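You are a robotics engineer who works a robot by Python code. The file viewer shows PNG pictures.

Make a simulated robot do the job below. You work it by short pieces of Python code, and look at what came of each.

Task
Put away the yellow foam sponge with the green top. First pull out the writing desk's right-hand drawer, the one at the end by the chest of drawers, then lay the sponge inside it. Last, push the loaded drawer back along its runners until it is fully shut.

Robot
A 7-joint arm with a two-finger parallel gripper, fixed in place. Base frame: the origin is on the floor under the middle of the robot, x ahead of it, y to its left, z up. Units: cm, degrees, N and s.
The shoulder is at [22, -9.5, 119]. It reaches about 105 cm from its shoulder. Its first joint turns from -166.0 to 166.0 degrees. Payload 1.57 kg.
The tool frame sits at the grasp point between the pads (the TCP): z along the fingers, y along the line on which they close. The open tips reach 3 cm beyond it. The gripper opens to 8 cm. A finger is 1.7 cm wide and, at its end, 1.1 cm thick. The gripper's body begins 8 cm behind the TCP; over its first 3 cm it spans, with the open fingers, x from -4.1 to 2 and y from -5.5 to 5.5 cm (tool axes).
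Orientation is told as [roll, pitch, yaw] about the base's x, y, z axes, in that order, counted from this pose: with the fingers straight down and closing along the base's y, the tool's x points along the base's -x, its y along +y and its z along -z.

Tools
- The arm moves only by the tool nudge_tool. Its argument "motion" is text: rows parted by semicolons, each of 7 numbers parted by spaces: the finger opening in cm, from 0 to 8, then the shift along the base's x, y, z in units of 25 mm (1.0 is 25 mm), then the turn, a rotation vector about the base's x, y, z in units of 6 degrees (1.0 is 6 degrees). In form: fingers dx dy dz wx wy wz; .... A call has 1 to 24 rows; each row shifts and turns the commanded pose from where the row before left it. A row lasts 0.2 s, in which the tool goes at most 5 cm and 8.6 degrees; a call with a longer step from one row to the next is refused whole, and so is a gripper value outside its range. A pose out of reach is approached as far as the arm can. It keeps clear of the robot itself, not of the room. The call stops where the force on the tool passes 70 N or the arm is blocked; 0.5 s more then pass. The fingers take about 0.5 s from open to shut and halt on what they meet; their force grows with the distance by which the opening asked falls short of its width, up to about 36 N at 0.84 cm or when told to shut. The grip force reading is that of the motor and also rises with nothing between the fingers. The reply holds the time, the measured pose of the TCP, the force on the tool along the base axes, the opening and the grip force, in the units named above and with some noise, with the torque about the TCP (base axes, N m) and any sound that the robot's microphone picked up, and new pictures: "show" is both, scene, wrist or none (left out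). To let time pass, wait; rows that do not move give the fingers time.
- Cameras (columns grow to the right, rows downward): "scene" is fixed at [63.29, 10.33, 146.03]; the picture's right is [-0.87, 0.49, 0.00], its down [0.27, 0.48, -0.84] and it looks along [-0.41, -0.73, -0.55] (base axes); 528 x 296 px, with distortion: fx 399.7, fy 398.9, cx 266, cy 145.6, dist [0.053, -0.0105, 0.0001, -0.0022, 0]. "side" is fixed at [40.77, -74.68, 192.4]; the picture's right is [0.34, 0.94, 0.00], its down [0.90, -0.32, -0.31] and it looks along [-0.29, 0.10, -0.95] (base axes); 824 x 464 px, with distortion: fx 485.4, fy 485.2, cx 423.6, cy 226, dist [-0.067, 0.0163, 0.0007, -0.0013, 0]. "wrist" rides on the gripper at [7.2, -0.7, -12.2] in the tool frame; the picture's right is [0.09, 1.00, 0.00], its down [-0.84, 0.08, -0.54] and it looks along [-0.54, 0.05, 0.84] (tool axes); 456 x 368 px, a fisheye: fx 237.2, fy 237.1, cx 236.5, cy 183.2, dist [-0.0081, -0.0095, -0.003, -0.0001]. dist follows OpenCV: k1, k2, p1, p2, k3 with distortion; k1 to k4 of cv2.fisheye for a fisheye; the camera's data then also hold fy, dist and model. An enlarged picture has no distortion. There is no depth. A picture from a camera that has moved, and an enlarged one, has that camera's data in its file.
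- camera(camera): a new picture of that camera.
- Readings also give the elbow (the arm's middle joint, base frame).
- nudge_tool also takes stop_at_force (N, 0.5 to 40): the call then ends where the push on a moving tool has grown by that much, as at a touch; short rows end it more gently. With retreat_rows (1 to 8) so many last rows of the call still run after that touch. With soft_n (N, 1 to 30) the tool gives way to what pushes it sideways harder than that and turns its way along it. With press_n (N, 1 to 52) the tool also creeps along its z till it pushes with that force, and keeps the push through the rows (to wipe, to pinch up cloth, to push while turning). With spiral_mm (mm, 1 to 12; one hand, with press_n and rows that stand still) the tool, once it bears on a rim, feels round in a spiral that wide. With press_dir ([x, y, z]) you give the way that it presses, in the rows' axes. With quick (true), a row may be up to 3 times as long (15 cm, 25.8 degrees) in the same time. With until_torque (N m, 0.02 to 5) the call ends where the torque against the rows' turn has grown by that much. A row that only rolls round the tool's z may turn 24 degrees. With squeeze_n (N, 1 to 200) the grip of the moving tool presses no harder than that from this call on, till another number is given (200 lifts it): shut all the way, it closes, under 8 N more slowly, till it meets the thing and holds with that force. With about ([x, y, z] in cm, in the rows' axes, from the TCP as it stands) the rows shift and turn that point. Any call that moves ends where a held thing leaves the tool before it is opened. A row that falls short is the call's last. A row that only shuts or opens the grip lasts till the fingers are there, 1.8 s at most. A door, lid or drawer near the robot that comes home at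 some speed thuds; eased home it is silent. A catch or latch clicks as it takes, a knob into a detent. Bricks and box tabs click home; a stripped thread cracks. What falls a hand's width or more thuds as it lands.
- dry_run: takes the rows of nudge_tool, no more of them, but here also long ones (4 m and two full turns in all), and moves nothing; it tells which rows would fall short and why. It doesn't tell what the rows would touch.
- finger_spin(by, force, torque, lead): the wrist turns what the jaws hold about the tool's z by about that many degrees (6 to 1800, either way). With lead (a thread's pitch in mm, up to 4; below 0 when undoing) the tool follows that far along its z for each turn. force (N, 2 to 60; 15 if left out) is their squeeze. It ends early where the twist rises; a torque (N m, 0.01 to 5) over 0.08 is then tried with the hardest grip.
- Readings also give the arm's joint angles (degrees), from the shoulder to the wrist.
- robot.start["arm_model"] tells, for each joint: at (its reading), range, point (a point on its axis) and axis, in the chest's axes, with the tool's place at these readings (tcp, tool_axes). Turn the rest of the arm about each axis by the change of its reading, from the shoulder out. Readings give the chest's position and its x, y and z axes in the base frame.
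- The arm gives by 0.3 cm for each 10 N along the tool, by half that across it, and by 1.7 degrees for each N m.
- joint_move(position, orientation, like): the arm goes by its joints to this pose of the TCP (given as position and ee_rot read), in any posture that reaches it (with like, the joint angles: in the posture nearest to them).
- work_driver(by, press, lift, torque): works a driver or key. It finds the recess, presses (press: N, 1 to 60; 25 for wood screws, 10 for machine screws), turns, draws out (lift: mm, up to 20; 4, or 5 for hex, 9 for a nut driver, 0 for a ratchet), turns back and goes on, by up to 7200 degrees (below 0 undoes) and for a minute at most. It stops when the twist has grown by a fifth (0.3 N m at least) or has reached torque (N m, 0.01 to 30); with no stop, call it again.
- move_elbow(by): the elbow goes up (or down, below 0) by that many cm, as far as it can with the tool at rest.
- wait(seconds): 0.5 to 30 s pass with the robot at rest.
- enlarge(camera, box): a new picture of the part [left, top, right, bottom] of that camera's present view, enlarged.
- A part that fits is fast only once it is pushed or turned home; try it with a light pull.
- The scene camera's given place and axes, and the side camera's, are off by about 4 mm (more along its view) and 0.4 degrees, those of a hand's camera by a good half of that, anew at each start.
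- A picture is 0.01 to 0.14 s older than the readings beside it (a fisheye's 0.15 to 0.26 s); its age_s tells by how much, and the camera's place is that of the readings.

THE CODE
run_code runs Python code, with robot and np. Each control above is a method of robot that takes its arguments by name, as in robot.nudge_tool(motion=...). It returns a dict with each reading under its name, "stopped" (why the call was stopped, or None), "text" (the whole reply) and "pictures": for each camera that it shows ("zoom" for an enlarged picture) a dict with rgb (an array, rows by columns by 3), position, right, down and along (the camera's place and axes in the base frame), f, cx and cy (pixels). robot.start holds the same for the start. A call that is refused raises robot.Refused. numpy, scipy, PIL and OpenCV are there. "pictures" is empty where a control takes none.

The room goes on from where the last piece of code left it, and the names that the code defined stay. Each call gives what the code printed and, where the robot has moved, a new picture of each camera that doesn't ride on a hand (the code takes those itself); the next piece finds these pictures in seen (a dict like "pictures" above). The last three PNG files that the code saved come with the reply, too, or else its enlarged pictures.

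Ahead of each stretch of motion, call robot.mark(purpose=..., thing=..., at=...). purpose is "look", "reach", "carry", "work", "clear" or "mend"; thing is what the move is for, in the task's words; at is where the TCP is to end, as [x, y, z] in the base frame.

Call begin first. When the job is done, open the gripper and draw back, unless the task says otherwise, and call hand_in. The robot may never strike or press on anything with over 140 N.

Request:
begin()

```text
The code runs in /workdir/runs/start0.
t: 0.0
position: [-25.16, -51.54, 102.19]
ee_rot: [0.0, 0.0, 0.0]
wrist_force: [-0.1, 0.0, -0.7]
wrist_torque: [0.01, 0.02, -0.03]
width: 7.98
gripper_force: 0.1
joint angles: [110.3, 50.9, -44.2, 91.1, -121.2, -64.9, 29.4]
elbow: [7.04, -41.71, 144.12]
chest position: [22.01, -0.23, 119.01]
chest axes: [[1.0, 0.0, -0.0003], [0.0, 1.0, 0.0017], [0.0003, -0.0017, 1.0]]
at 0 s; pictures: scene, side
```

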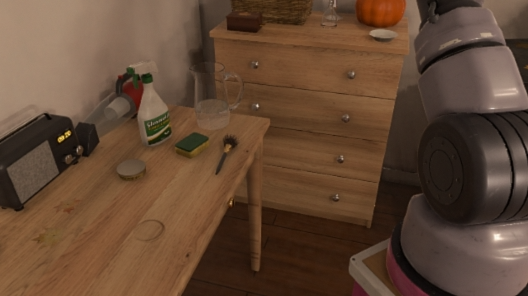

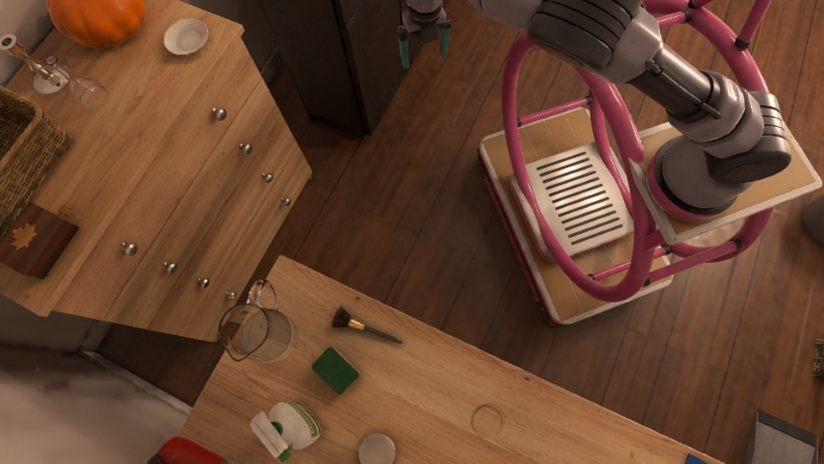

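```python
import json
print({k:(v if k!='pictures' else list(v)) for k,v in robot.start.items()})
from PIL import Image
def save(p,name,s=1):
    im=Image.fromarray(p['rgb'])
    if s!=1: im=im.resize((int(im.width*s),int(im.height*s)),Image.LANCZOS)
    im.save(name)
z1=robot.enlarge(camera='scene',box=[160,110,300,290])
z2=robot.enlarge(camera='side',box=[200,240,480,464])
w=robot.camera(camera='wrist')
print(z1['text']); 
for k,p in list(z1['pictures'].items())+list(w['pictures'].items()): print(k,{a:(b if a!='rgb' else b.shape) for a,b in p.items()})
save(z1['pictures']['zoom'],'a.png');save(z2['pictures']['zoom'],'b.png');save(w['pictures']['wrist'],'c.png',2)
```

```text
{'stopped': None, 'text': 't: 0.0\nposition: [-25.16, -51.54, 102.19]\nee_rot: [0.0, 0.0, 0.0]\nwrist_force: [-0.1, 0.0, -0.7]\nwrist_torque: [0.01, 0.02, -0.03]\nwidth: 7.98\ngripper_force: 0.1\njoint angles: [110.3, 50.9, -44.2, 91.1, -121.2, -64.9, 29.4]\nelbow: [7.04, -41.71, 144.12]\nchest position: [22.01, -0.23, 119.01]\nchest axes: [[1.0, 0.0, -0.0003], [0.0, 1.0, 0.0017], [0.0003, -0.0017, 1.0]]', 't': 0.0, 'position': [-25.16, -51.54, 102.19], 'ee_rot': [0.0, 0.0, 0.0], 'wrist_force': [-0.1, 0.0, -0.7], 'wrist_torque': [0.01, 0.02, -0.03], 'width': 7.98, 'gripper_force': 0.1, 'joint angles': [110.3, 50.9, -44.2, 91.1, -121.2, -64.9, 29.4], 'elbow': [7.04, -41.71, 144.12], 'chest position': [22.01, -0.23, 119.01], 'chest axes': [[1.0, 0.0, -0.0003], [0.0, 1.0, 0.0017], [0.0003, -0.0017, 1.0]], 'pictures': ['scene', 'wrist', 'side'], 'arm_model': {'at': [110.31, 50.89, -44.24, 91.08, -121.18, -64.93, 29.4], 'range': [[-164.0, 164.0], [-84.0, 118.0], [-147.0, 147.0], [2.0, 147.0], [-164.0, 164.0], [-164.0, 164.0], [-172.0, 172.0]], 'point': [[-0.03, -9.32, -14.93], [-0.03, -9.3, 0.07], [-3.55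, -18.77, 8.31], [-15.04, -41.62, 25.28], [-26.13, -46.66, 20.8], [-47.25, -51.09, 5.92], [-47.25, -51.11, -1.08]], 'axis': [[0.0003, -0.0017, -1.0], [0.9378, -0.3472, 0.0009], [-0.2696, -0.7267, 0.6319], [0.5193, -0.6623, -0.5401], [-0.8057, -0.1689, -0.5677], [-0.4248, 0.7532, -0.5022], [0.0002, -0.0025, -1.0]], 'slides': [False, False, False, False, False, False, False], 'tcp': [-47.24, -51.15, -16.58], 'tool_axes': [[-1.0, 0.0001, -0.0002], [0.0001, 1.0, -0.0025], [0.0002, -0.0025, -1.0]]}}
1.65 times; it has an f, cx and cy of its own
zoom {'position': array([ 63.29,  10.33, 146.03]), 'right': array([-0.8734,  0.4871,  0.    ]), 'down': array([ 0.2663,  0.4775, -0.8373]), 'along': array([-0.4078, -0.7313, -0.5467]), 'f': 659.8, 'cx': 322.9, 'cy': 58.8, 'age_s': 0.08, 'rgb': (296, 528, 3)}
wrist {'position': array([-32.33, -52.25, 114.36]), 'right': array([-0.0917,  0.9958,  0.0024]), 'down': array([0.837 , 0.0757, 0.5419]), 'along': array([ 0.5394,  0.0517, -0.8404]), 'f': 237.2, 'cx': 236.5, 'cy': 183.2, 'fy': 237.1, 'dist': array([-0.0081, -0.0095, -0.003 , -0.0001]), 'model': 'fisheye', 'age_s': 0.197, 'rgb': (368, 456, 3)}
at 0 s; pictures: a.png, b.png, c.png
```

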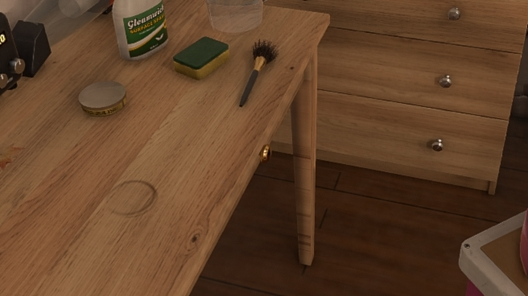

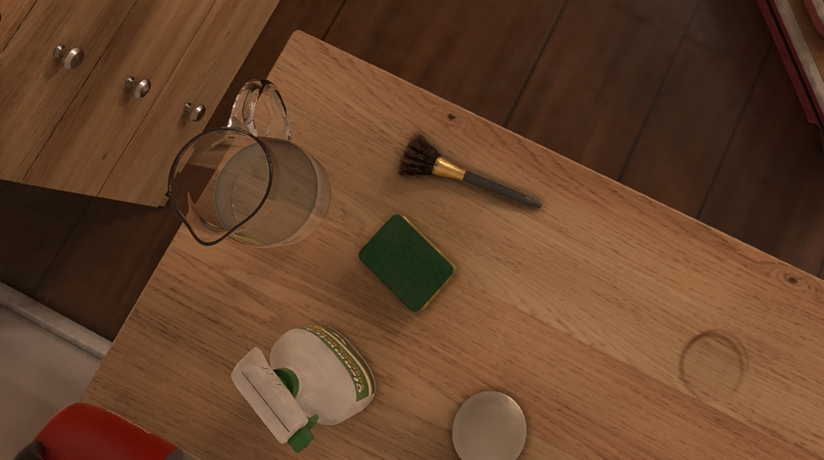

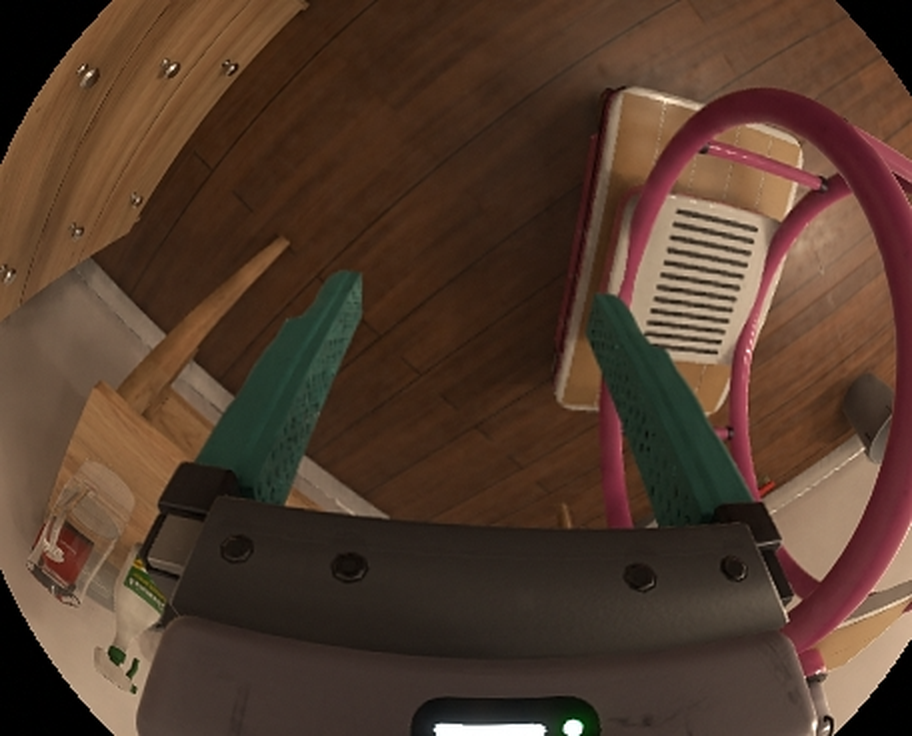

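```python
import cv2
from scipy.spatial.transform import Rotation as Rot
def ray(p,u,v):
    f=p['f'];fy=p.get('fy',f)
    K=np.array([[f,0,p['cx']],[0,fy,p['cy']],[0,0,1.]])
    pt=np.array([[[u,v]]],float)
    if p.get('dist') is None: x,y=(u-p['cx'])/f,(v-p['cy'])/fy
    elif p.get('model')=='fisheye': x,y=cv2.fisheye.undistortPoints(pt,K,np.array(p['dist'],float))[0,0]
    else: x,y=cv2.undistortPoints(pt,K,np.array(p['dist'],float))[0,0]
    d=x*np.array(p['right'])+y*np.array(p['down'])+np.array(p['along'])
    return np.array(p['position'],float),d/np.linalg.norm(d)
def proj(p,X):
    X=np.atleast_2d(np.array(X,float))-p['position']
    c=np.stack([X@p['right'],X@p['down'],X@p['along']],1)
    f=p['f'];fy=p.get('fy',f)
    K=np.array([[f,0,p['cx']],[0,fy,p['cy']],[0,0,1.]])
    if p.get('dist') is None: return c[:,:2]/c[:,2:]*[f,fy]+[p['cx'],p['cy']]
    if p.get('model')=='fisheye': return cv2.fisheye.projectPoints(c[None],np.zeros(3),np.zeros(3),K,np.array(p['dist'],float))[0].reshape(-1,2)
    return cv2.projectPoints(c,np.zeros(3),np.zeros(3),K,np.array(p['dist'],float))[0].reshape(-1,2)
def tri(*rs):
    A=np.zeros((3,3));b=np.zeros(3)
    for o,d in rs:
        M=np.eye(3)-np.outer(d,d);A+=M;b+=M@o
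    X=np.linalg.solve(A,b)
    return X.round(2),[round(float(np.linalg.norm(np.cross(X-o,d))),2) for o,d in rs]
def onz(r,z):
    o,d=r;return (o+d*(z-o[2])/d[2]).round(2)
A=z1['pictures']['zoom'];B=z2['pictures']['zoom']
print('corner',tri(ray(A,329,15),ray(B,298,31)))
print('brush tip',tri(ray(A,241,106),ray(B,541,205)))
print('ring',tri(ray(A,133,197),ray(B,714,365)))
print('knot',tri(ray(A,195,238),ray(B,791,279)))
print('knot2',tri(ray(A,292,68),ray(B,451,117)))
print('sponge',tri(ray(A,201,52),ray(B,406,263)))
z3=robot.enlarge(camera='scene',box=[190,175,278,225])
z4=robot.enlarge(camera='scene',box=[150,120,238,170])
z5=robot.enlarge(camera='side',box=[270,330,410,410])
save(z3['pictures']['zoom'],'a.png',2);save(z4['pictures']['zoom'],'b.png',2);save(z5['pictures']['zoom'],'c.png')
```

```text
corner (array([  0.88, -97.98,  75.91]), [0.45, 0.45])
brush tip (array([ 30.86, -76.38,  76.55]), [0.33, 0.33])
ring (array([ 53.51, -63.84,  76.58]), [0.1, 0.1])
knot (array([ 48.14, -52.16,  76.46]), [0.22, 0.22])
knot2 (array([ 17.43, -83.26,  76.09]), [0.36, 0.36])
sponge (array([ 31.93, -92.64,  78.93]), [0.29, 0.29])
at 0 s; pictures: a.png, b.png, c.png
```

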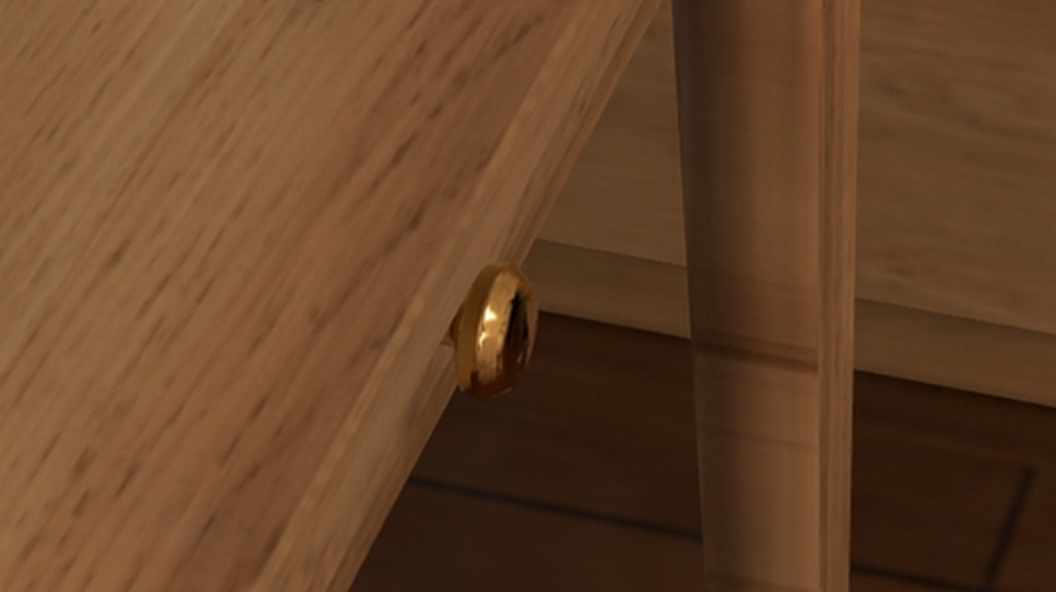

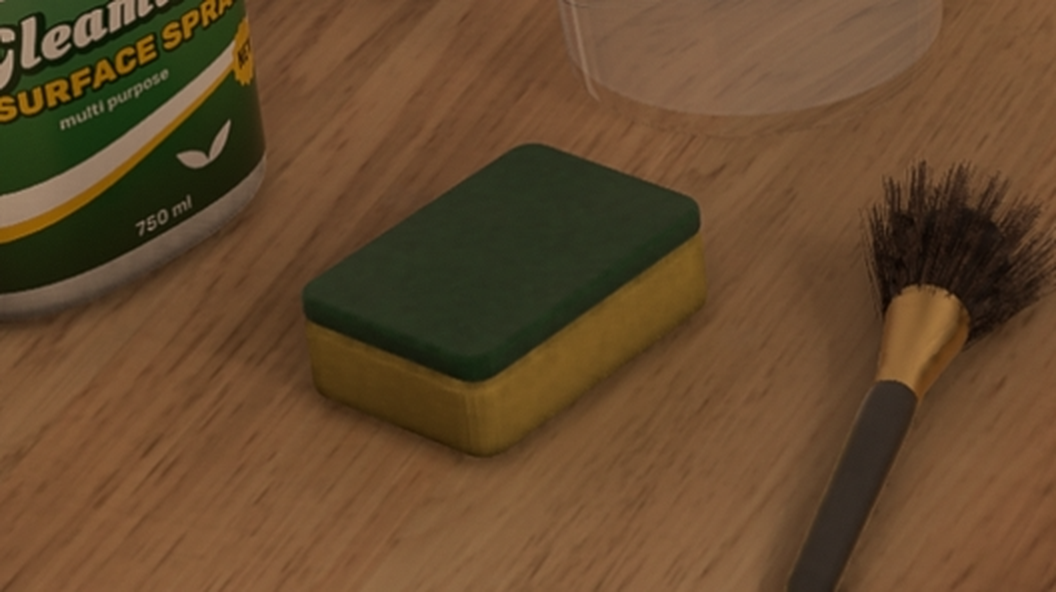

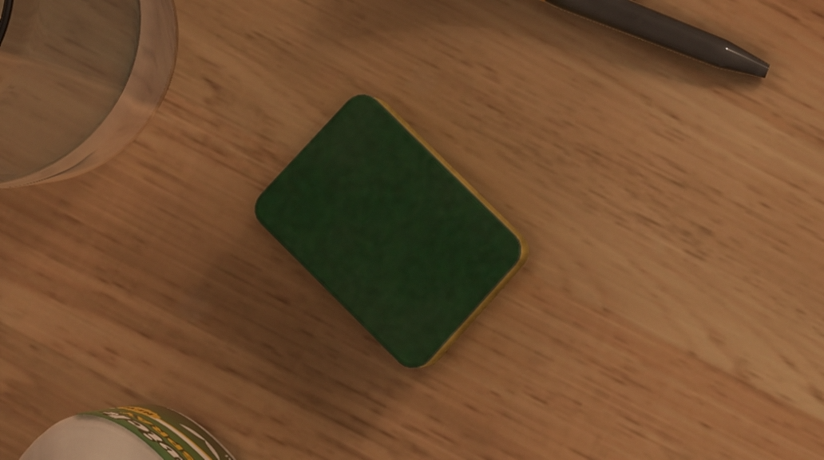

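```python
S=robot.start['pictures']['side'];C=robot.start['pictures']['scene'];W0=w['pictures']['wrist']
K3=z3['pictures']['zoom'];K4=z4['pictures']['zoom'];K5=z5['pictures']['zoom']
e=[onz(ray(B,303,31),76),onz(ray(B,822,279),76),onz(ray(S,722,462),76)]
print(e)
for a,b in [(0,1),(0,2)]:
    d=e[b]-e[a];print(np.degrees(np.arctan2(d[1],d[0])))
for uv in [(562,0),(258,592)]: print('scene top edge',onz(ray(K3,uv[0]/2,uv[1]/2),76))
for z in [72,70,68,66,64]: print('knob',onz(ray(K3,497/2,331/2),z))
cs=[(362,88),(530,250),(416,374),(249,209)]
P=[onz(ray(K5,*c),79) for c in cs];print(P)
for i in range(4):
    d=P[(i+1)%4]-P[i];print(np.linalg.norm(d),np.degrees(np.arctan2(d[1],d[0])))
cs2=[(712,200),(478,364),(292,292),(530,137)]
for c,c2 in zip(cs,cs2): print(tri(ray(K5,*c),ray(K4,c2[0]/2,c2[1]/2)))
print('corner by wrist',tri(ray(W0,98/2,381/2),ray(B,298,31)),tri(ray(W0,98/2,381/2),ray(A,329,15)))
zz=robot.enlarge(camera='wrist',box=[20,150,170,300]);save(zz['pictures']['zoom'],'a.png',2)
save(S,'b.png',1.8);save(C,'c.png',2.5)
```

```text
[array([  0.68, -97.23,  76.  ]), array([ 49.16, -48.68,  76.  ]), array([ 80.41, -17.39,  76.  ])]
45.04133467865731
45.039496990337184
scene top edge [ 25.88 -73.9   76.  ]
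scene top edge [ 40.17 -58.72  76.  ]
knob [ 30.62 -67.92  72.  ]
knob [ 29.74 -70.03  70.  ]
knob [ 28.86 -72.14  68.  ]
knob [ 27.97 -74.26  66.  ]
knob [ 27.09 -76.37  64.  ]
[array([ 25.94, -91.98,  79.  ]), array([ 34.26, -87.42,  79.  ]), array([ 37.21, -93.05,  79.  ]), array([ 28.96, -97.57,  79.  ])]
9.487676217072334 28.726130665304385
6.35605223389487 -62.34641967486274
9.407066492802098 -151.28260000269057
6.353621014822955 118.38015504719968
(array([ 26.22, -92.01,  79.24]), [0.27, 0.27])
(array([ 34.5 , -87.45,  79.32]), [0.23, 0.23])
(array([ 37.48, -93.08,  79.24]), [0.27, 0.27])
(array([ 29.24, -97.62,  79.13]), [0.28, 0.28])
corner by wrist (array([ -0.17, -98.32,  74.91]), [0.37, 0.37]) (array([  0.28, -99.67,  74.47]), [0.28, 0.28])
at 0 s; pictures: a.png, b.png, c.png
```

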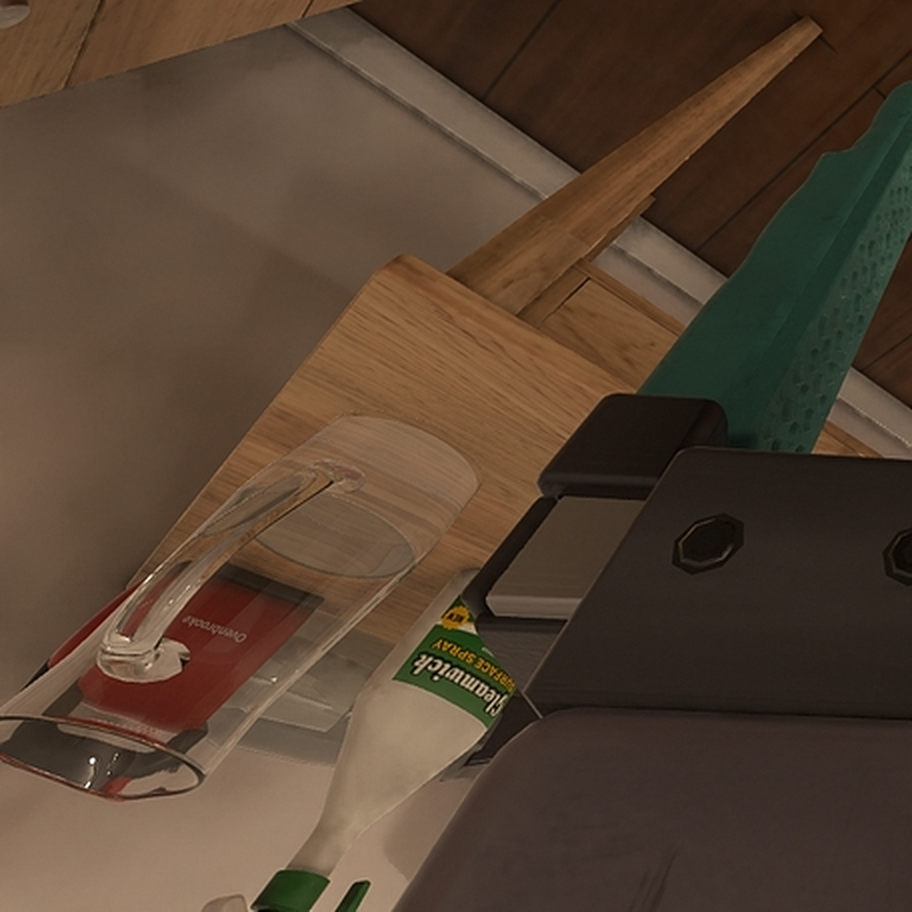

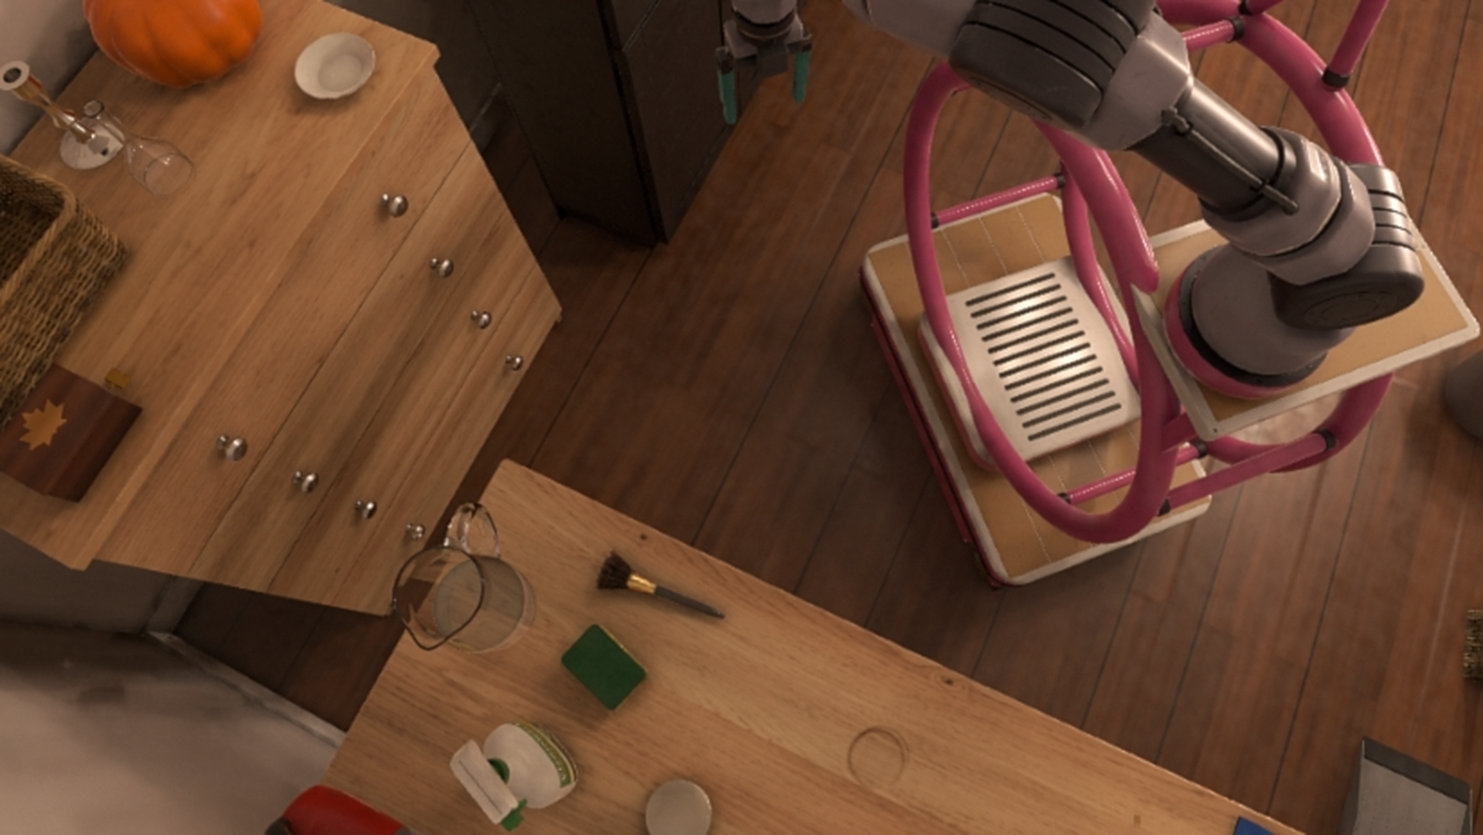

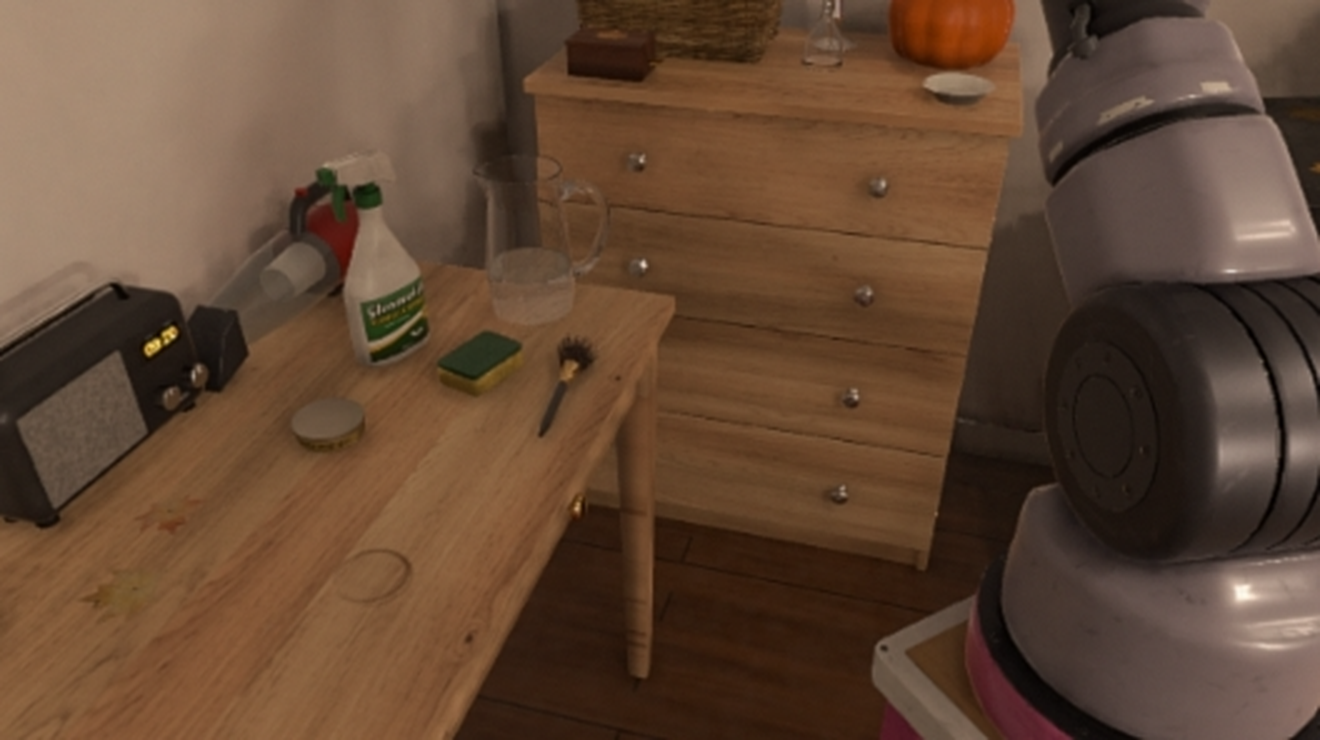

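```python
R0=np.diag([-1.,1,-1])
def Rof(rpy): return Rot.from_euler('xyz',rpy,degrees=True).as_matrix()@R0
def rpyof(R): return Rot.from_matrix(R@R0.T).as_euler('xyz',degrees=True).round(1)
U=np.array([1,1,0])/2**.5;N=np.array([-1,1,0])/2**.5;Z=np.array([0,0,1.])
def D(p): p=np.array(p);return np.array([p@U,p@N,p[2]]).round(2)
def Wd(u,n,z): return u*U+n*N+z*Z
def row(g,dp,dr): return f"{g:.2f} "+" ".join(f"{x:.4f}" for x in list(np.array(dp)/2.5)+list(np.degrees(dr)/6))
def longrows(p,R,wps):
    out=[]
    for g,p2,R2 in wps:
        out.append(row(g,np.array(p2)-p,Rot.from_matrix(R2@R.T).as_rotvec()));p=np.array(p2,float);R=R2
    return "; ".join(out)
p0=np.array(robot.start['position']);Rs=Rof([0,0,0])
kn=np.array([28.9,-72,68.])
for tilt in [10,20,30,40]:
    R=Rof([0,-(90-tilt),-45]);print(tilt,R[:,2].round(2),R[:,0].round(2))
    r=robot.dry_run(motion=longrows(p0,Rs,[(6,kn-R[:,2]*14,R),(6,kn,R),(6,kn+10*N,R),(6,kn+20*N,R),(6,kn+26*N,R),(6,kn+32*N,R)]))
    print(r['text'])
sp=np.array([31.7,-92.5,78.8])
for rpy in [[0,0,28.7],[-10,0,28.7],[0,20,28.7],[0,30,28.7]]:
    R=Rof(rpy);print(rpy,R[:,2].round(2))
    print(robot.dry_run(motion=longrows(p0,Rs,[(8,[15,-65,95],Rs),(8,sp-R[:,2]*8,R),(8,sp,R)]))['text'])
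```

```text
10 [ 0.7  -0.7  -0.17] [-0.12  0.12 -0.98]
every row is in reach
20 [ 0.66 -0.66 -0.34] [-0.24  0.24 -0.94]
every row is in reach
30 [ 0.61 -0.61 -0.5 ] [-0.35  0.35 -0.87]
every row is in reach
40 [ 0.54 -0.54 -0.64] [-0.45  0.45 -0.77]
every row is in reach
[0, 0, 28.7] [ 0.  0. -1.]
would fall short: row 2, 3 (row 2: the arm is stretched; short by 1.7 cm and 1.0 degrees; no clear posture reaches the last pose from here; it does with the tool turned by [-26.0, -14.0, 0.0] degrees about the base axes)
[-10, 0, 28.7] [ 0.08 -0.15 -0.98]
every row is in reach
[0, 20, 28.7] [-0.3  -0.16 -0.94]
would fall short: row 3 (row 3: the arm is stretched; short by 1.6 cm and 0.0 degrees; no clear posture reaches the last pose from here; it does with the tool turned by [-25.0, -14.0, 10.0] degrees about the base axes)
[0, 30, 28.7] [-0.44 -0.24 -0.87]
every row is in reach
at 0 s; pictures: scene, side
```

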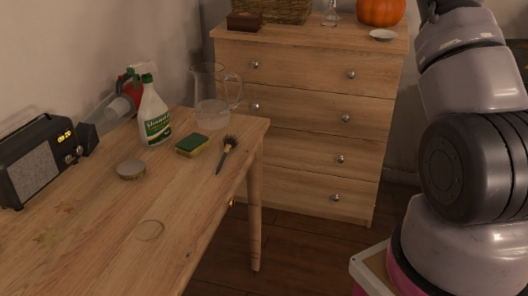

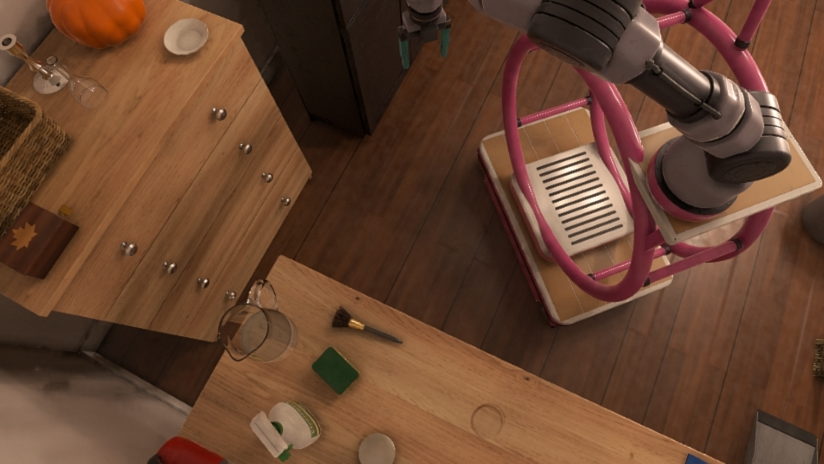

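```python
cur={'p':p0.copy(),'R':Rs.copy(),'g':8.0}
def sync(r):
    cur['p']=np.array(r['position'],float);cur['R']=Rof(r['ee_rot'])
def ease(n):
    t=np.arange(n+1)/n
    return 0.5*t+0.5*(3*t**2-2*t**3)
def plan(p2,R2=None,g=None,vmax=4.0,wmax=7.0,nmin=2):
    p,R,g0=cur['p'],cur['R'],cur['g']
    R2=R if R2 is None else R2; g=g0 if g is None else g
    dp=np.array(p2,float)-p;rv=Rot.from_matrix(R2@R.T).as_rotvec()
    n=max(nmin,int(np.ceil(1.25*max(np.linalg.norm(dp)/vmax,np.degrees(np.linalg.norm(rv))/wmax))))
    s=ease(n)
    return [row(g,dp*d,rv*d) for d in np.diff(s)],(np.array(p2,float),R2,g)
def go(p2,R2=None,g=None,vmax=4.0,wmax=7.0,nmin=2,extra=[],**kw):
    rows,(p,R,g)=plan(p2,R2,g,vmax,wmax,nmin)
    r=robot.nudge_tool(motion="; ".join(rows+extra),**kw)
    cur.update(p=p,R=R,g=g)
    if r['stopped']: sync(r)
    print(r['text']);print('desk coords',D(r['position']))
    return r
Rk=Rof([0,-70,-45])
pre=kn-Rk[:,2]*13
robot.mark(purpose='reach',thing="the desk's right-hand drawer knob",at=list(pre))
r=go(pre,Rk,6.0)
w1=robot.camera(camera='wrist')['pictures']['wrist'];save(w1,'a.png',2)
```

```text
t: 4.7
position: [20.21, -63.18, 72.51]
ee_rot: [-0.2, -69.9, -44.7]
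wrist_force: [0.0, -0.9, -0.4]
wrist_torque: [0.0, 0.02, 0.03]
width: 6.0
gripper_force: 0.0
joint angles: [124.5, 85.5, 11.0, 103.8, -52.5, -72.4, 7.2]
elbow: [-2.19, -46.1, 118.2]
joints allow a turn about the tool's z of: [180.0, -290.0]
chest position: [22.02, -0.24, 119.0]
chest axes: [[1.0, 0.0, -0.0004], [0.0, 1.0, 0.0017], [0.0004, -0.0017, 1.0]]
desk coords [-30.38 -58.97  72.51]
at 5 s; pictures: scene, side, a.png
```

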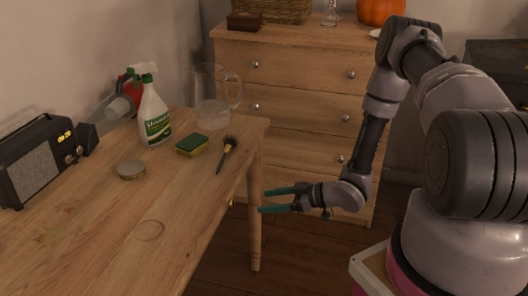

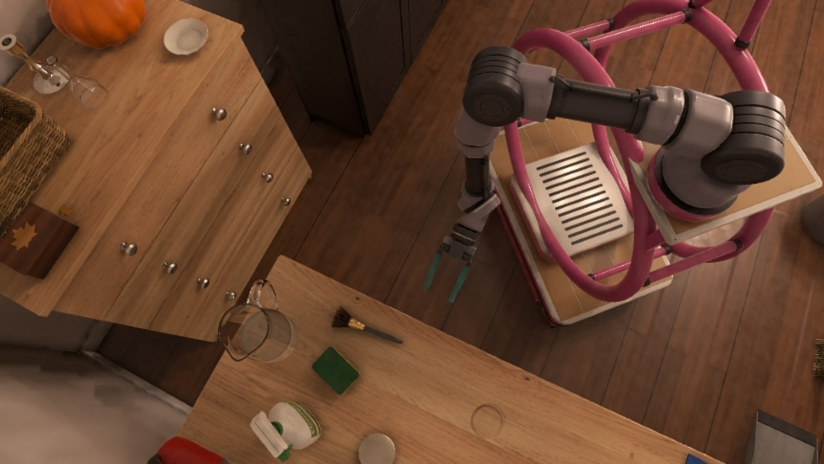

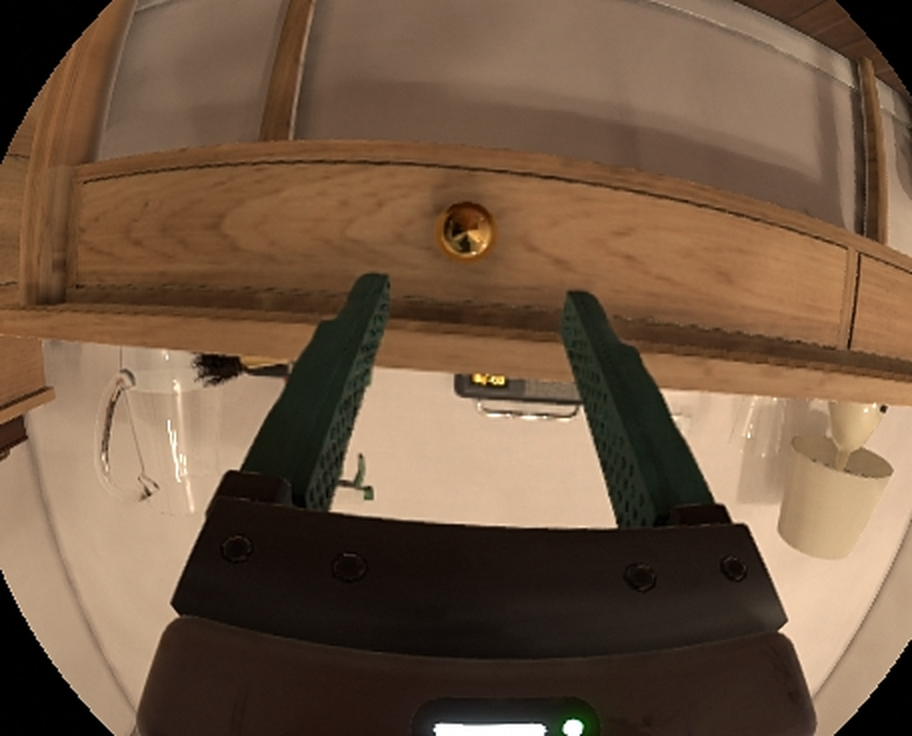

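```python
k6=robot.enlarge(camera='wrist',box=[193,75,273,155])['pictures']['zoom'];save(k6,'a.png',2)
k7=robot.enlarge(camera='scene',box=[215,165,335,235])['pictures']['zoom'];save(k7,'b.png',2)
k8=robot.enlarge(camera='side',box=[380,220,540,320])['pictures']['zoom'];save(k8,'c.png',1)
X=tri(ray(w1,466/2,230/2),ray(K3,495/2,331/2));print(X,D(X[0]))
def onn(r,n):
    o,d=r;return o+d*(n-o@N)/(d@N)
for n in [-72,-73,-74,-75]:
    print(n,[D(onn(ray(w1,u/2,v/2),n)) for u,v in [(80,181),(76,287),(848,248),(840,347),(470,167),(460,306),(470,145)]])
print(k6['rgb'].shape,k6['f'])
pp=np.array(r['position']);RR=Rof(r['ee_rot'])
for s in (-1,1):
    t=pp+RR@[0,s*3.5,3];print(proj(k7,t)*2,proj(k8,t),proj(w1,t)*2)
```

```text
(array([ 28.85, -72.22,  68.14]), [0.15, 0.15]) [-30.67 -71.47  68.14]
-72 [array([-59.39, -72.  ,  64.48]), array([-59.12, -72.  ,  72.36]), array([ -2.35, -72.  ,  64.67]), array([ -1.88, -72.  ,  72.27]), array([-30.86, -72.  ,  64.55]), array([-30.73, -72.  ,  72.55]), array([-30.97, -72.  ,  63.23])]
-73 [array([-60.44, -73.  ,  64.27]), array([-60.16, -73.  ,  72.45]), array([ -1.28, -73.  ,  64.47]), array([ -0.79, -73.  ,  72.35]), array([-30.85, -73.  ,  64.35]), array([-30.72, -73.  ,  72.64]), array([-30.97, -73.  ,  62.98])]
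-74 [array([-61.49, -74.  ,  64.07]), array([-61.2 , -74.  ,  72.53]), array([ -0.21, -74.  ,  64.28]), array([  0.3 , -74.  ,  72.44]), array([-30.84, -74.  ,  64.14]), array([-30.7 , -74.  ,  72.74]), array([-30.96, -74.  ,  62.73])]
-75 [array([-62.54, -75.  ,  63.86]), array([-62.24, -75.  ,  72.62]), array([  0.86, -75.  ,  64.08]), array([  1.39, -75.  ,  72.52]), array([-30.82, -75.  ,  63.94]), array([-30.69, -75.  ,  72.83]), array([-30.95, -75.  ,  62.48])]
(456, 456, 3) 1202.5
[[452.87964905 233.23811711]] [[235.2045061 323.8436555]] [[376.26832925 296.74350513]]
[[394.50203715 367.27221271]] [[351.28355689 378.10464463]] [[571.32747033 312.8530135 ]]
at 5 s; pictures: a.png, b.png, c.png
```

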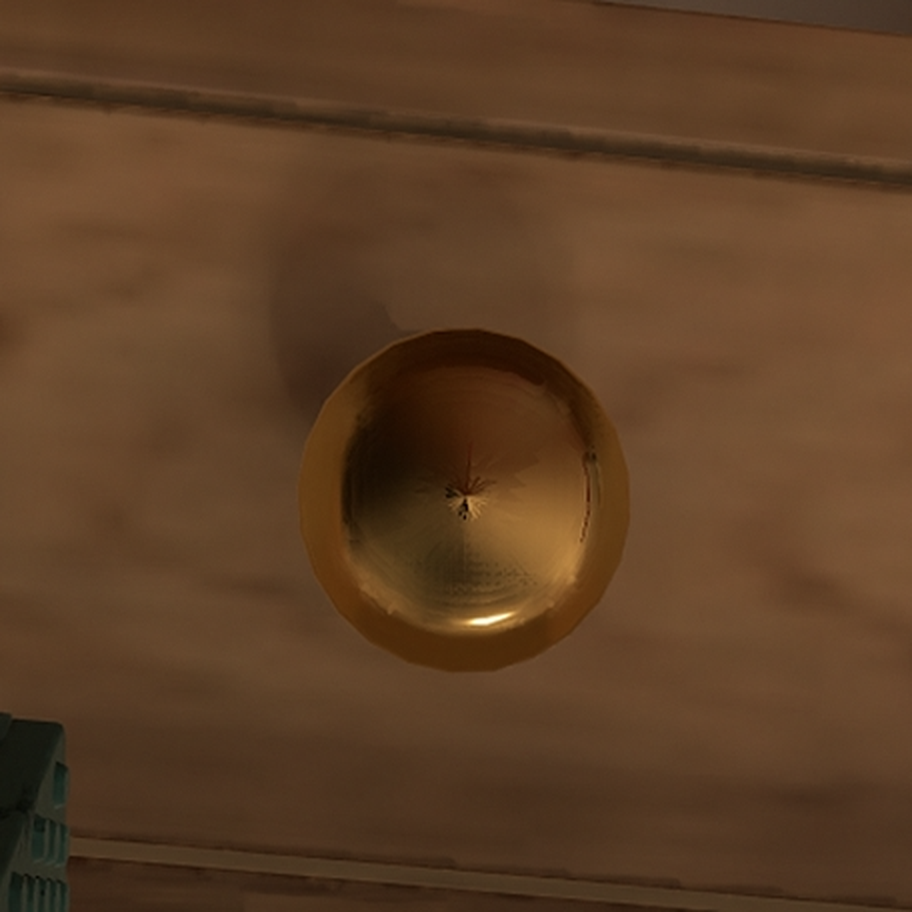

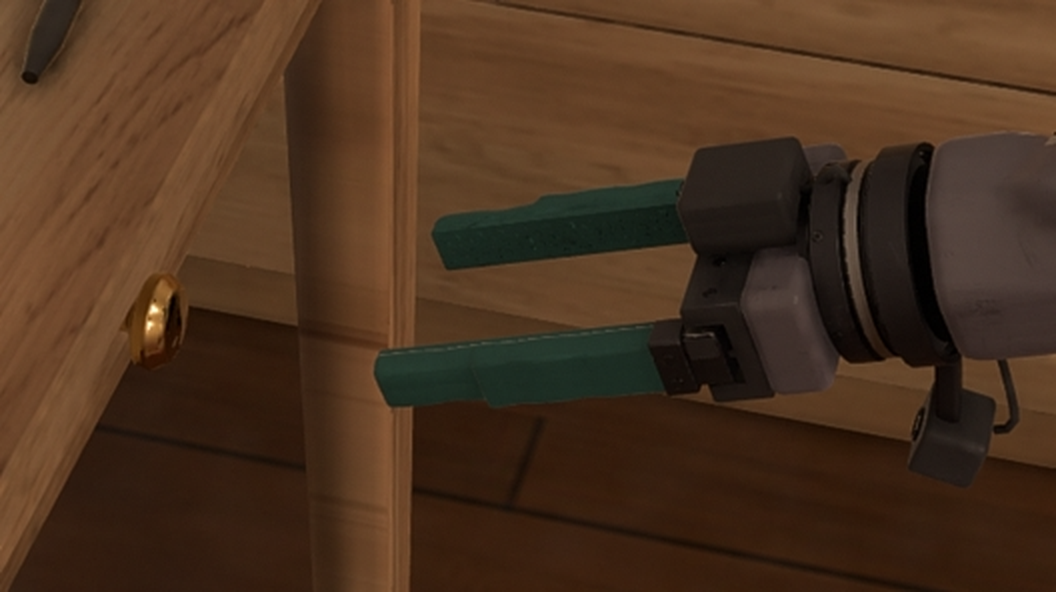

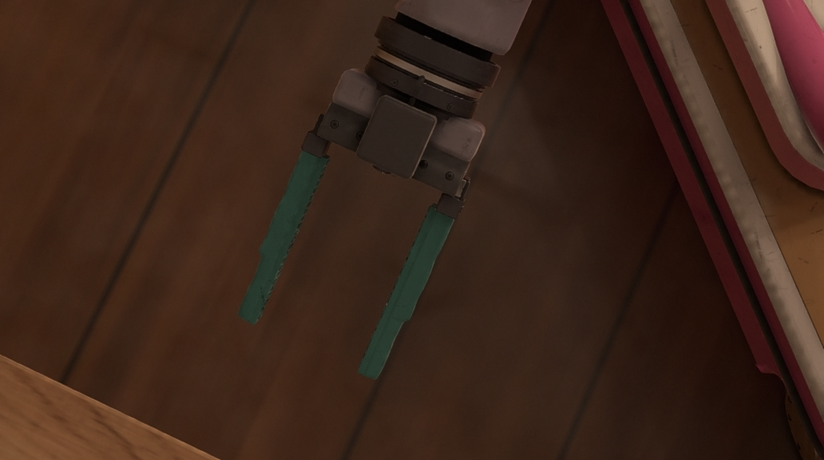

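```python
def corr(pic,obs,pts):
    a=np.mean([ray(pic,*o)[1] for o in obs],0);b=np.mean([(t-pic['position'])/np.linalg.norm(t-pic['position']) for t in pts],0)
    a/=np.linalg.norm(a);b/=np.linalg.norm(b)
    return Rot.from_rotvec(np.cross(a,b))
tips=[pp+RR@[0,s*3.55,3] for s in (-1,1)]
cS=corr(k7,[(441/2,242/2),(384/2,379/2)],tips);cD=corr(k8,[(247,320),(368,375)],tips)
print(np.degrees(cS.magnitude()),np.degrees(cD.magnitude()))
def rS(p,u,v): o,d=ray(p,u,v);return o,cS.apply(d)
def rD(p,u,v): o,d=ray(p,u,v);return o,cD.apply(d)
X=tri(ray(k6,464/2,500/2),rS(k7,155/2,321/2));print('knob rim',X,D(X[0]))
ZZ=zz['pictures']['zoom']
X=tri(ray(ZZ,588/2,279/2),ray(w1,80/2,181/2));print('drawer corner',X,D(X[0]))
X=tri(ray(ZZ,400/2,256/2),rD(B,298,31),rS(A,329,15));print('desk corner',X,D(X[0]))
for c,c2 in zip(cs,cs2): print(tri(rD(K5,*c),rS(K4,c2[0]/2,c2[1]/2)))
print('knot',tri(rS(A,195,238),rD(B,791,279)),tri(rS(A,292,68),rD(B,451,117)))
print([D(onz(rD(B,*uv),75.7)) for uv in [(303,31),(822,279)]])
```

```text
0.2527113297438093 0.37253214628765435
knob rim (array([ 28.61, -72.05,  68.4 ]), [0.01, 0.01]) [-30.72 -71.18  68.4 ]
drawer corner (array([  9.06, -95.08,  64.37]), [0.28, 0.28]) [-60.83 -73.64  64.37]
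desk corner (array([ 3.000e-02, -9.890e+01,  7.506e+01]), [0.47, 0.06, 0.51]) [-69.91 -69.95  75.06]
(array([ 25.83, -92.7 ,  79.1 ]), [0.05, 0.05])
(array([ 34.14, -88.13,  79.17]), [0.06, 0.06])
(array([ 37.13, -93.78,  79.11]), [0.02, 0.02])
(array([ 28.86, -98.33,  79.01]), [0.03, 0.03])
knot (array([ 47.85, -52.79,  76.05]), [0.0, 0.0]) (array([ 16.98, -83.94,  75.89]), [0.03, 0.03])
[array([-69.05, -69.7 ,  75.7 ]), array([ -0.23, -69.61,  75.7 ])]
at 5 s; pictures: none, as the robot has not moved
```

```python
kn=np.array([28.61,-72.05,68.4])
gp=kn-Rk[:,2]*1.35
robot.mark(purpose='reach',thing="the desk's right-hand drawer knob",at=list(gp))
r=go(gp,Rk,6.0,vmax=2.0,extra=[row(0,[0,0,0],[0,0,0])]);cur['g']=0
w2=robot.camera(camera='wrist')['pictures']['wrist'];save(w2,'a.png',2)
k7b=robot.enlarge(camera='scene',box=[200,165,320,235])['pictures']['zoom'];save(k7b,'b.png',2)
```

```text
t: 7.9
position: [27.52, -71.13, 68.97]
ee_rot: [-0.2, -69.9, -44.8]
wrist_force: [-2.2, -3.0, -0.2]
wrist_torque: [0.18, -0.22, 0.37]
width: 3.41
gripper_force: 36.0
joint angles: [115.9, 91.5, 16.2, 90.8, -49.1, -65.2, 8.7]
elbow: [4.14, -49.01, 114.31]
joints allow a turn about the tool's z of: [180.0, -270.0]
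chest position: [21.97, -0.29, 118.93]
chest axes: [[1.0, 0.0, -0.0004], [0.0, 1.0, 0.0021], [0.0004, -0.0021, 1.0]]
desk coords [-30.84 -69.76  68.97]
at 8 s; pictures: scene, side, a.png, b.png
```

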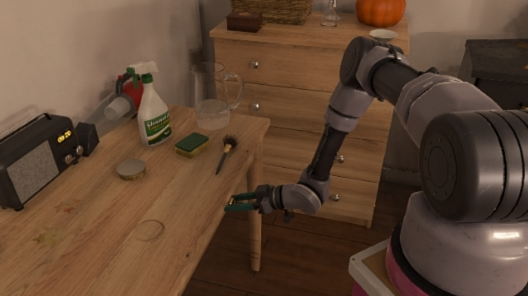

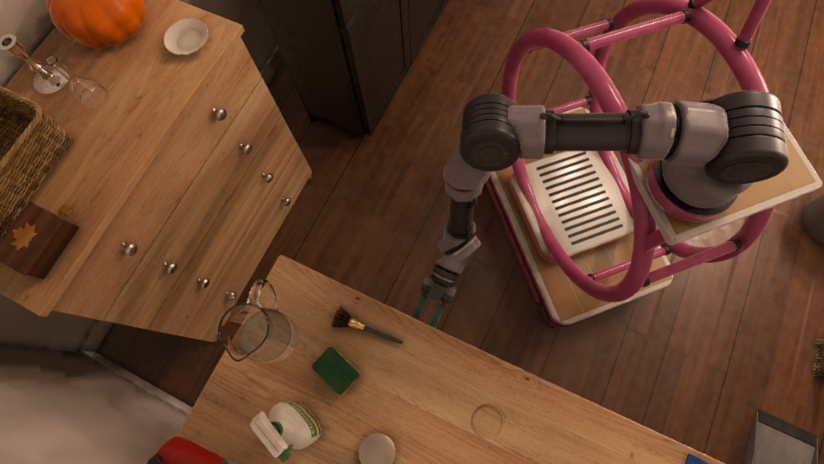

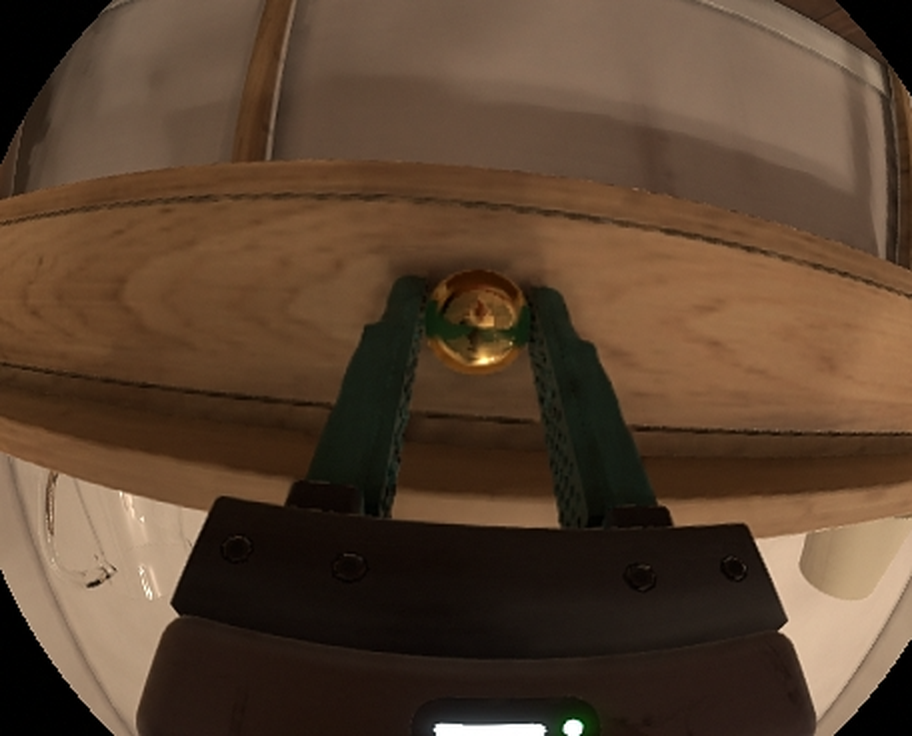

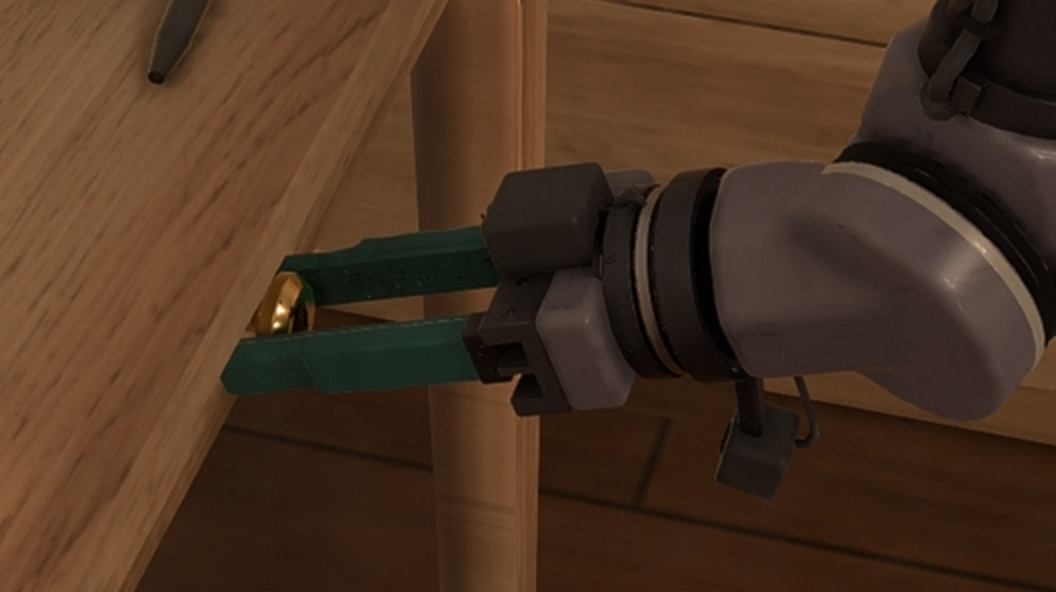

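```python
tgt=cur['p']+17*N
robot.mark(purpose='work',thing="the desk's right-hand drawer",at=list(tgt))
r=go(tgt,vmax=1.5,soft_n=8);sync(r)
w3=robot.camera(camera='wrist')['pictures']['wrist'];save(w3,'a.png',2)
```

```text
t: 11.3
position: [16.01, -59.53, 68.85]
ee_rot: [-0.2, -70.1, -44.8]
wrist_force: [4.0, -16.2, -0.4]
wrist_torque: [0.01, -0.09, 0.01]
width: 3.41
gripper_force: 36.2
joint angles: [128.9, 89.9, 7.5, 100.8, -56.8, -75.9, 8.4]
elbow: [-4.96, -43.67, 114.89]
joints allow a turn about the tool's z of: [170.0, -270.0]
chest position: [21.97, -0.31, 118.93]
chest axes: [[1.0, 0.0, -0.0005], [0.0, 1.0, 0.0024], [0.0005, -0.0024, 1.0]]
desk coords [-30.77 -53.41  68.85]
at 11 s; pictures: scene, side, a.png
```

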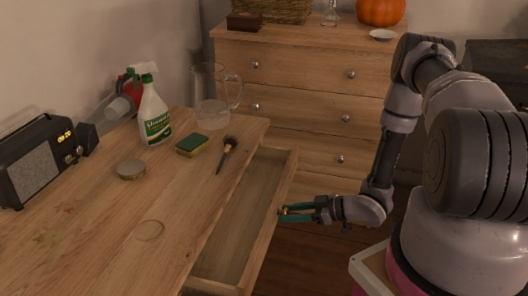

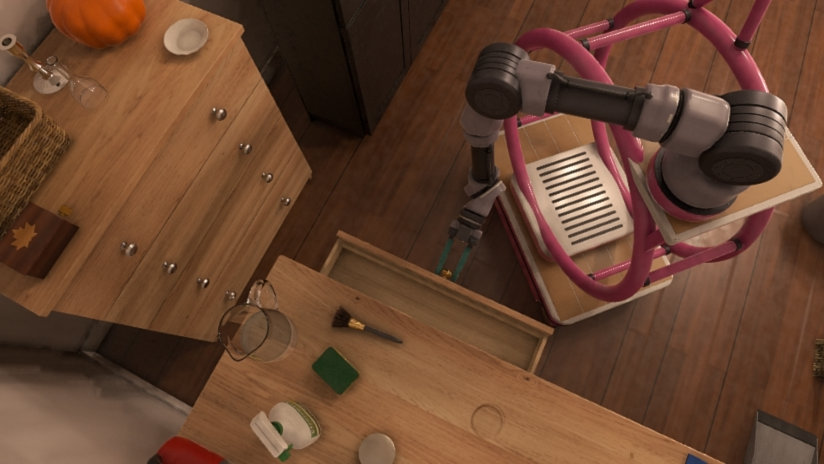

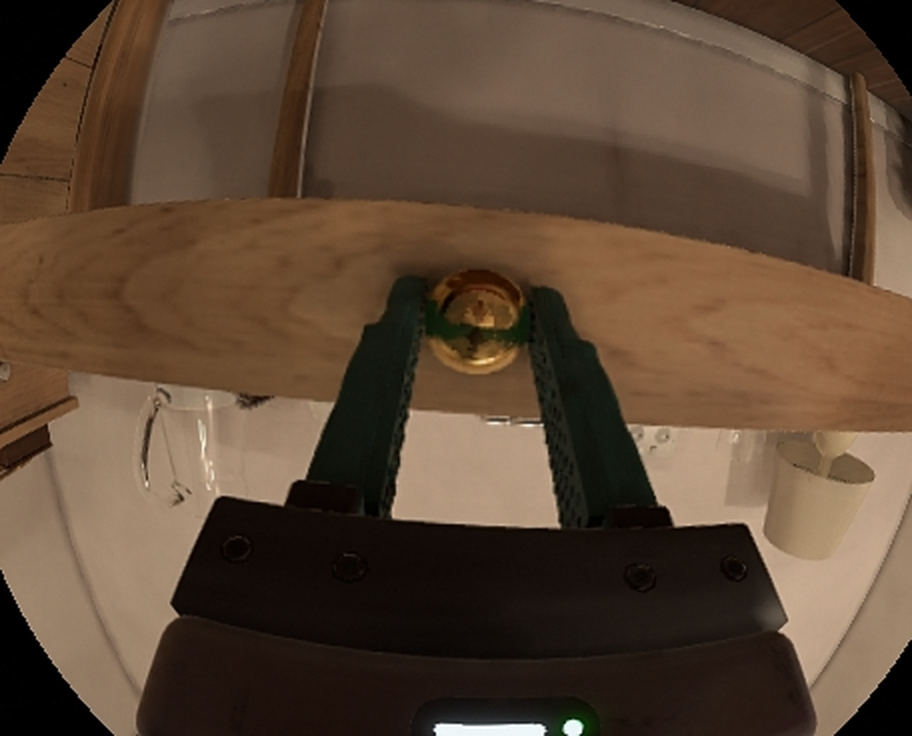

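```python
S1=seen['side'];C1=seen['scene']
print('drawer front corners',D(onz(rD(S1,553,329),72.7)),onz(rD(S1,553,329),72.7),D(onz(rD(S1,339,231),72.7)))
print('plate corner',tri(rD(S,481,143),ray(W0,620/2,90/2)),tri(rD(S,558,324),ray(W0,558/2,405/2)))
print('crossbar joint',tri(rD(S,518,123),ray(W0,705/2,148/2)))
for z in (50,60,70,80): print(z,onz(rD(S,575,280),z),onz(rD(S,610,298),z),onz(rD(S,550,250),z))
print('desk back',D(onz(rD(S1,192,412),76)))
q=robot.enlarge(camera='side',box=[440,200,700,380])['pictures']['zoom'];save(q,'a.png',1.5)
```

```text
drawer front corners [ -1.35 -57.37  72.7 ] [ 39.61 -41.52  72.7 ] [-60.47 -57.56  72.7 ]
plate corner (array([-38.11, -23.16,  17.52]), [0.04, 0.04]) (array([ 38.11, -24.12,  19.63]), [0.3, 0.3])
crossbar joint (array([-30.6 , -14.46,  41.03]), [0.32, 0.32])
50 [ 28.42 -23.08  50.  ] [ 36.96 -15.48  50.  ] [ 17.34 -26.39  50.  ]
60 [ 29.28 -26.71  60.  ] [ 37.23 -19.64  60.  ] [ 18.99 -29.78  60.  ]
70 [ 30.15 -30.33  70.  ] [ 37.5  -23.79  70.  ] [ 20.63 -33.17  70.  ]
80 [ 31.02 -33.95  80.  ] [ 37.76 -27.95  80.  ] [ 22.28 -36.56  80.  ]
desk back [ -69.55 -111.07   76.  ]
at 11 s; pictures: a.png
```

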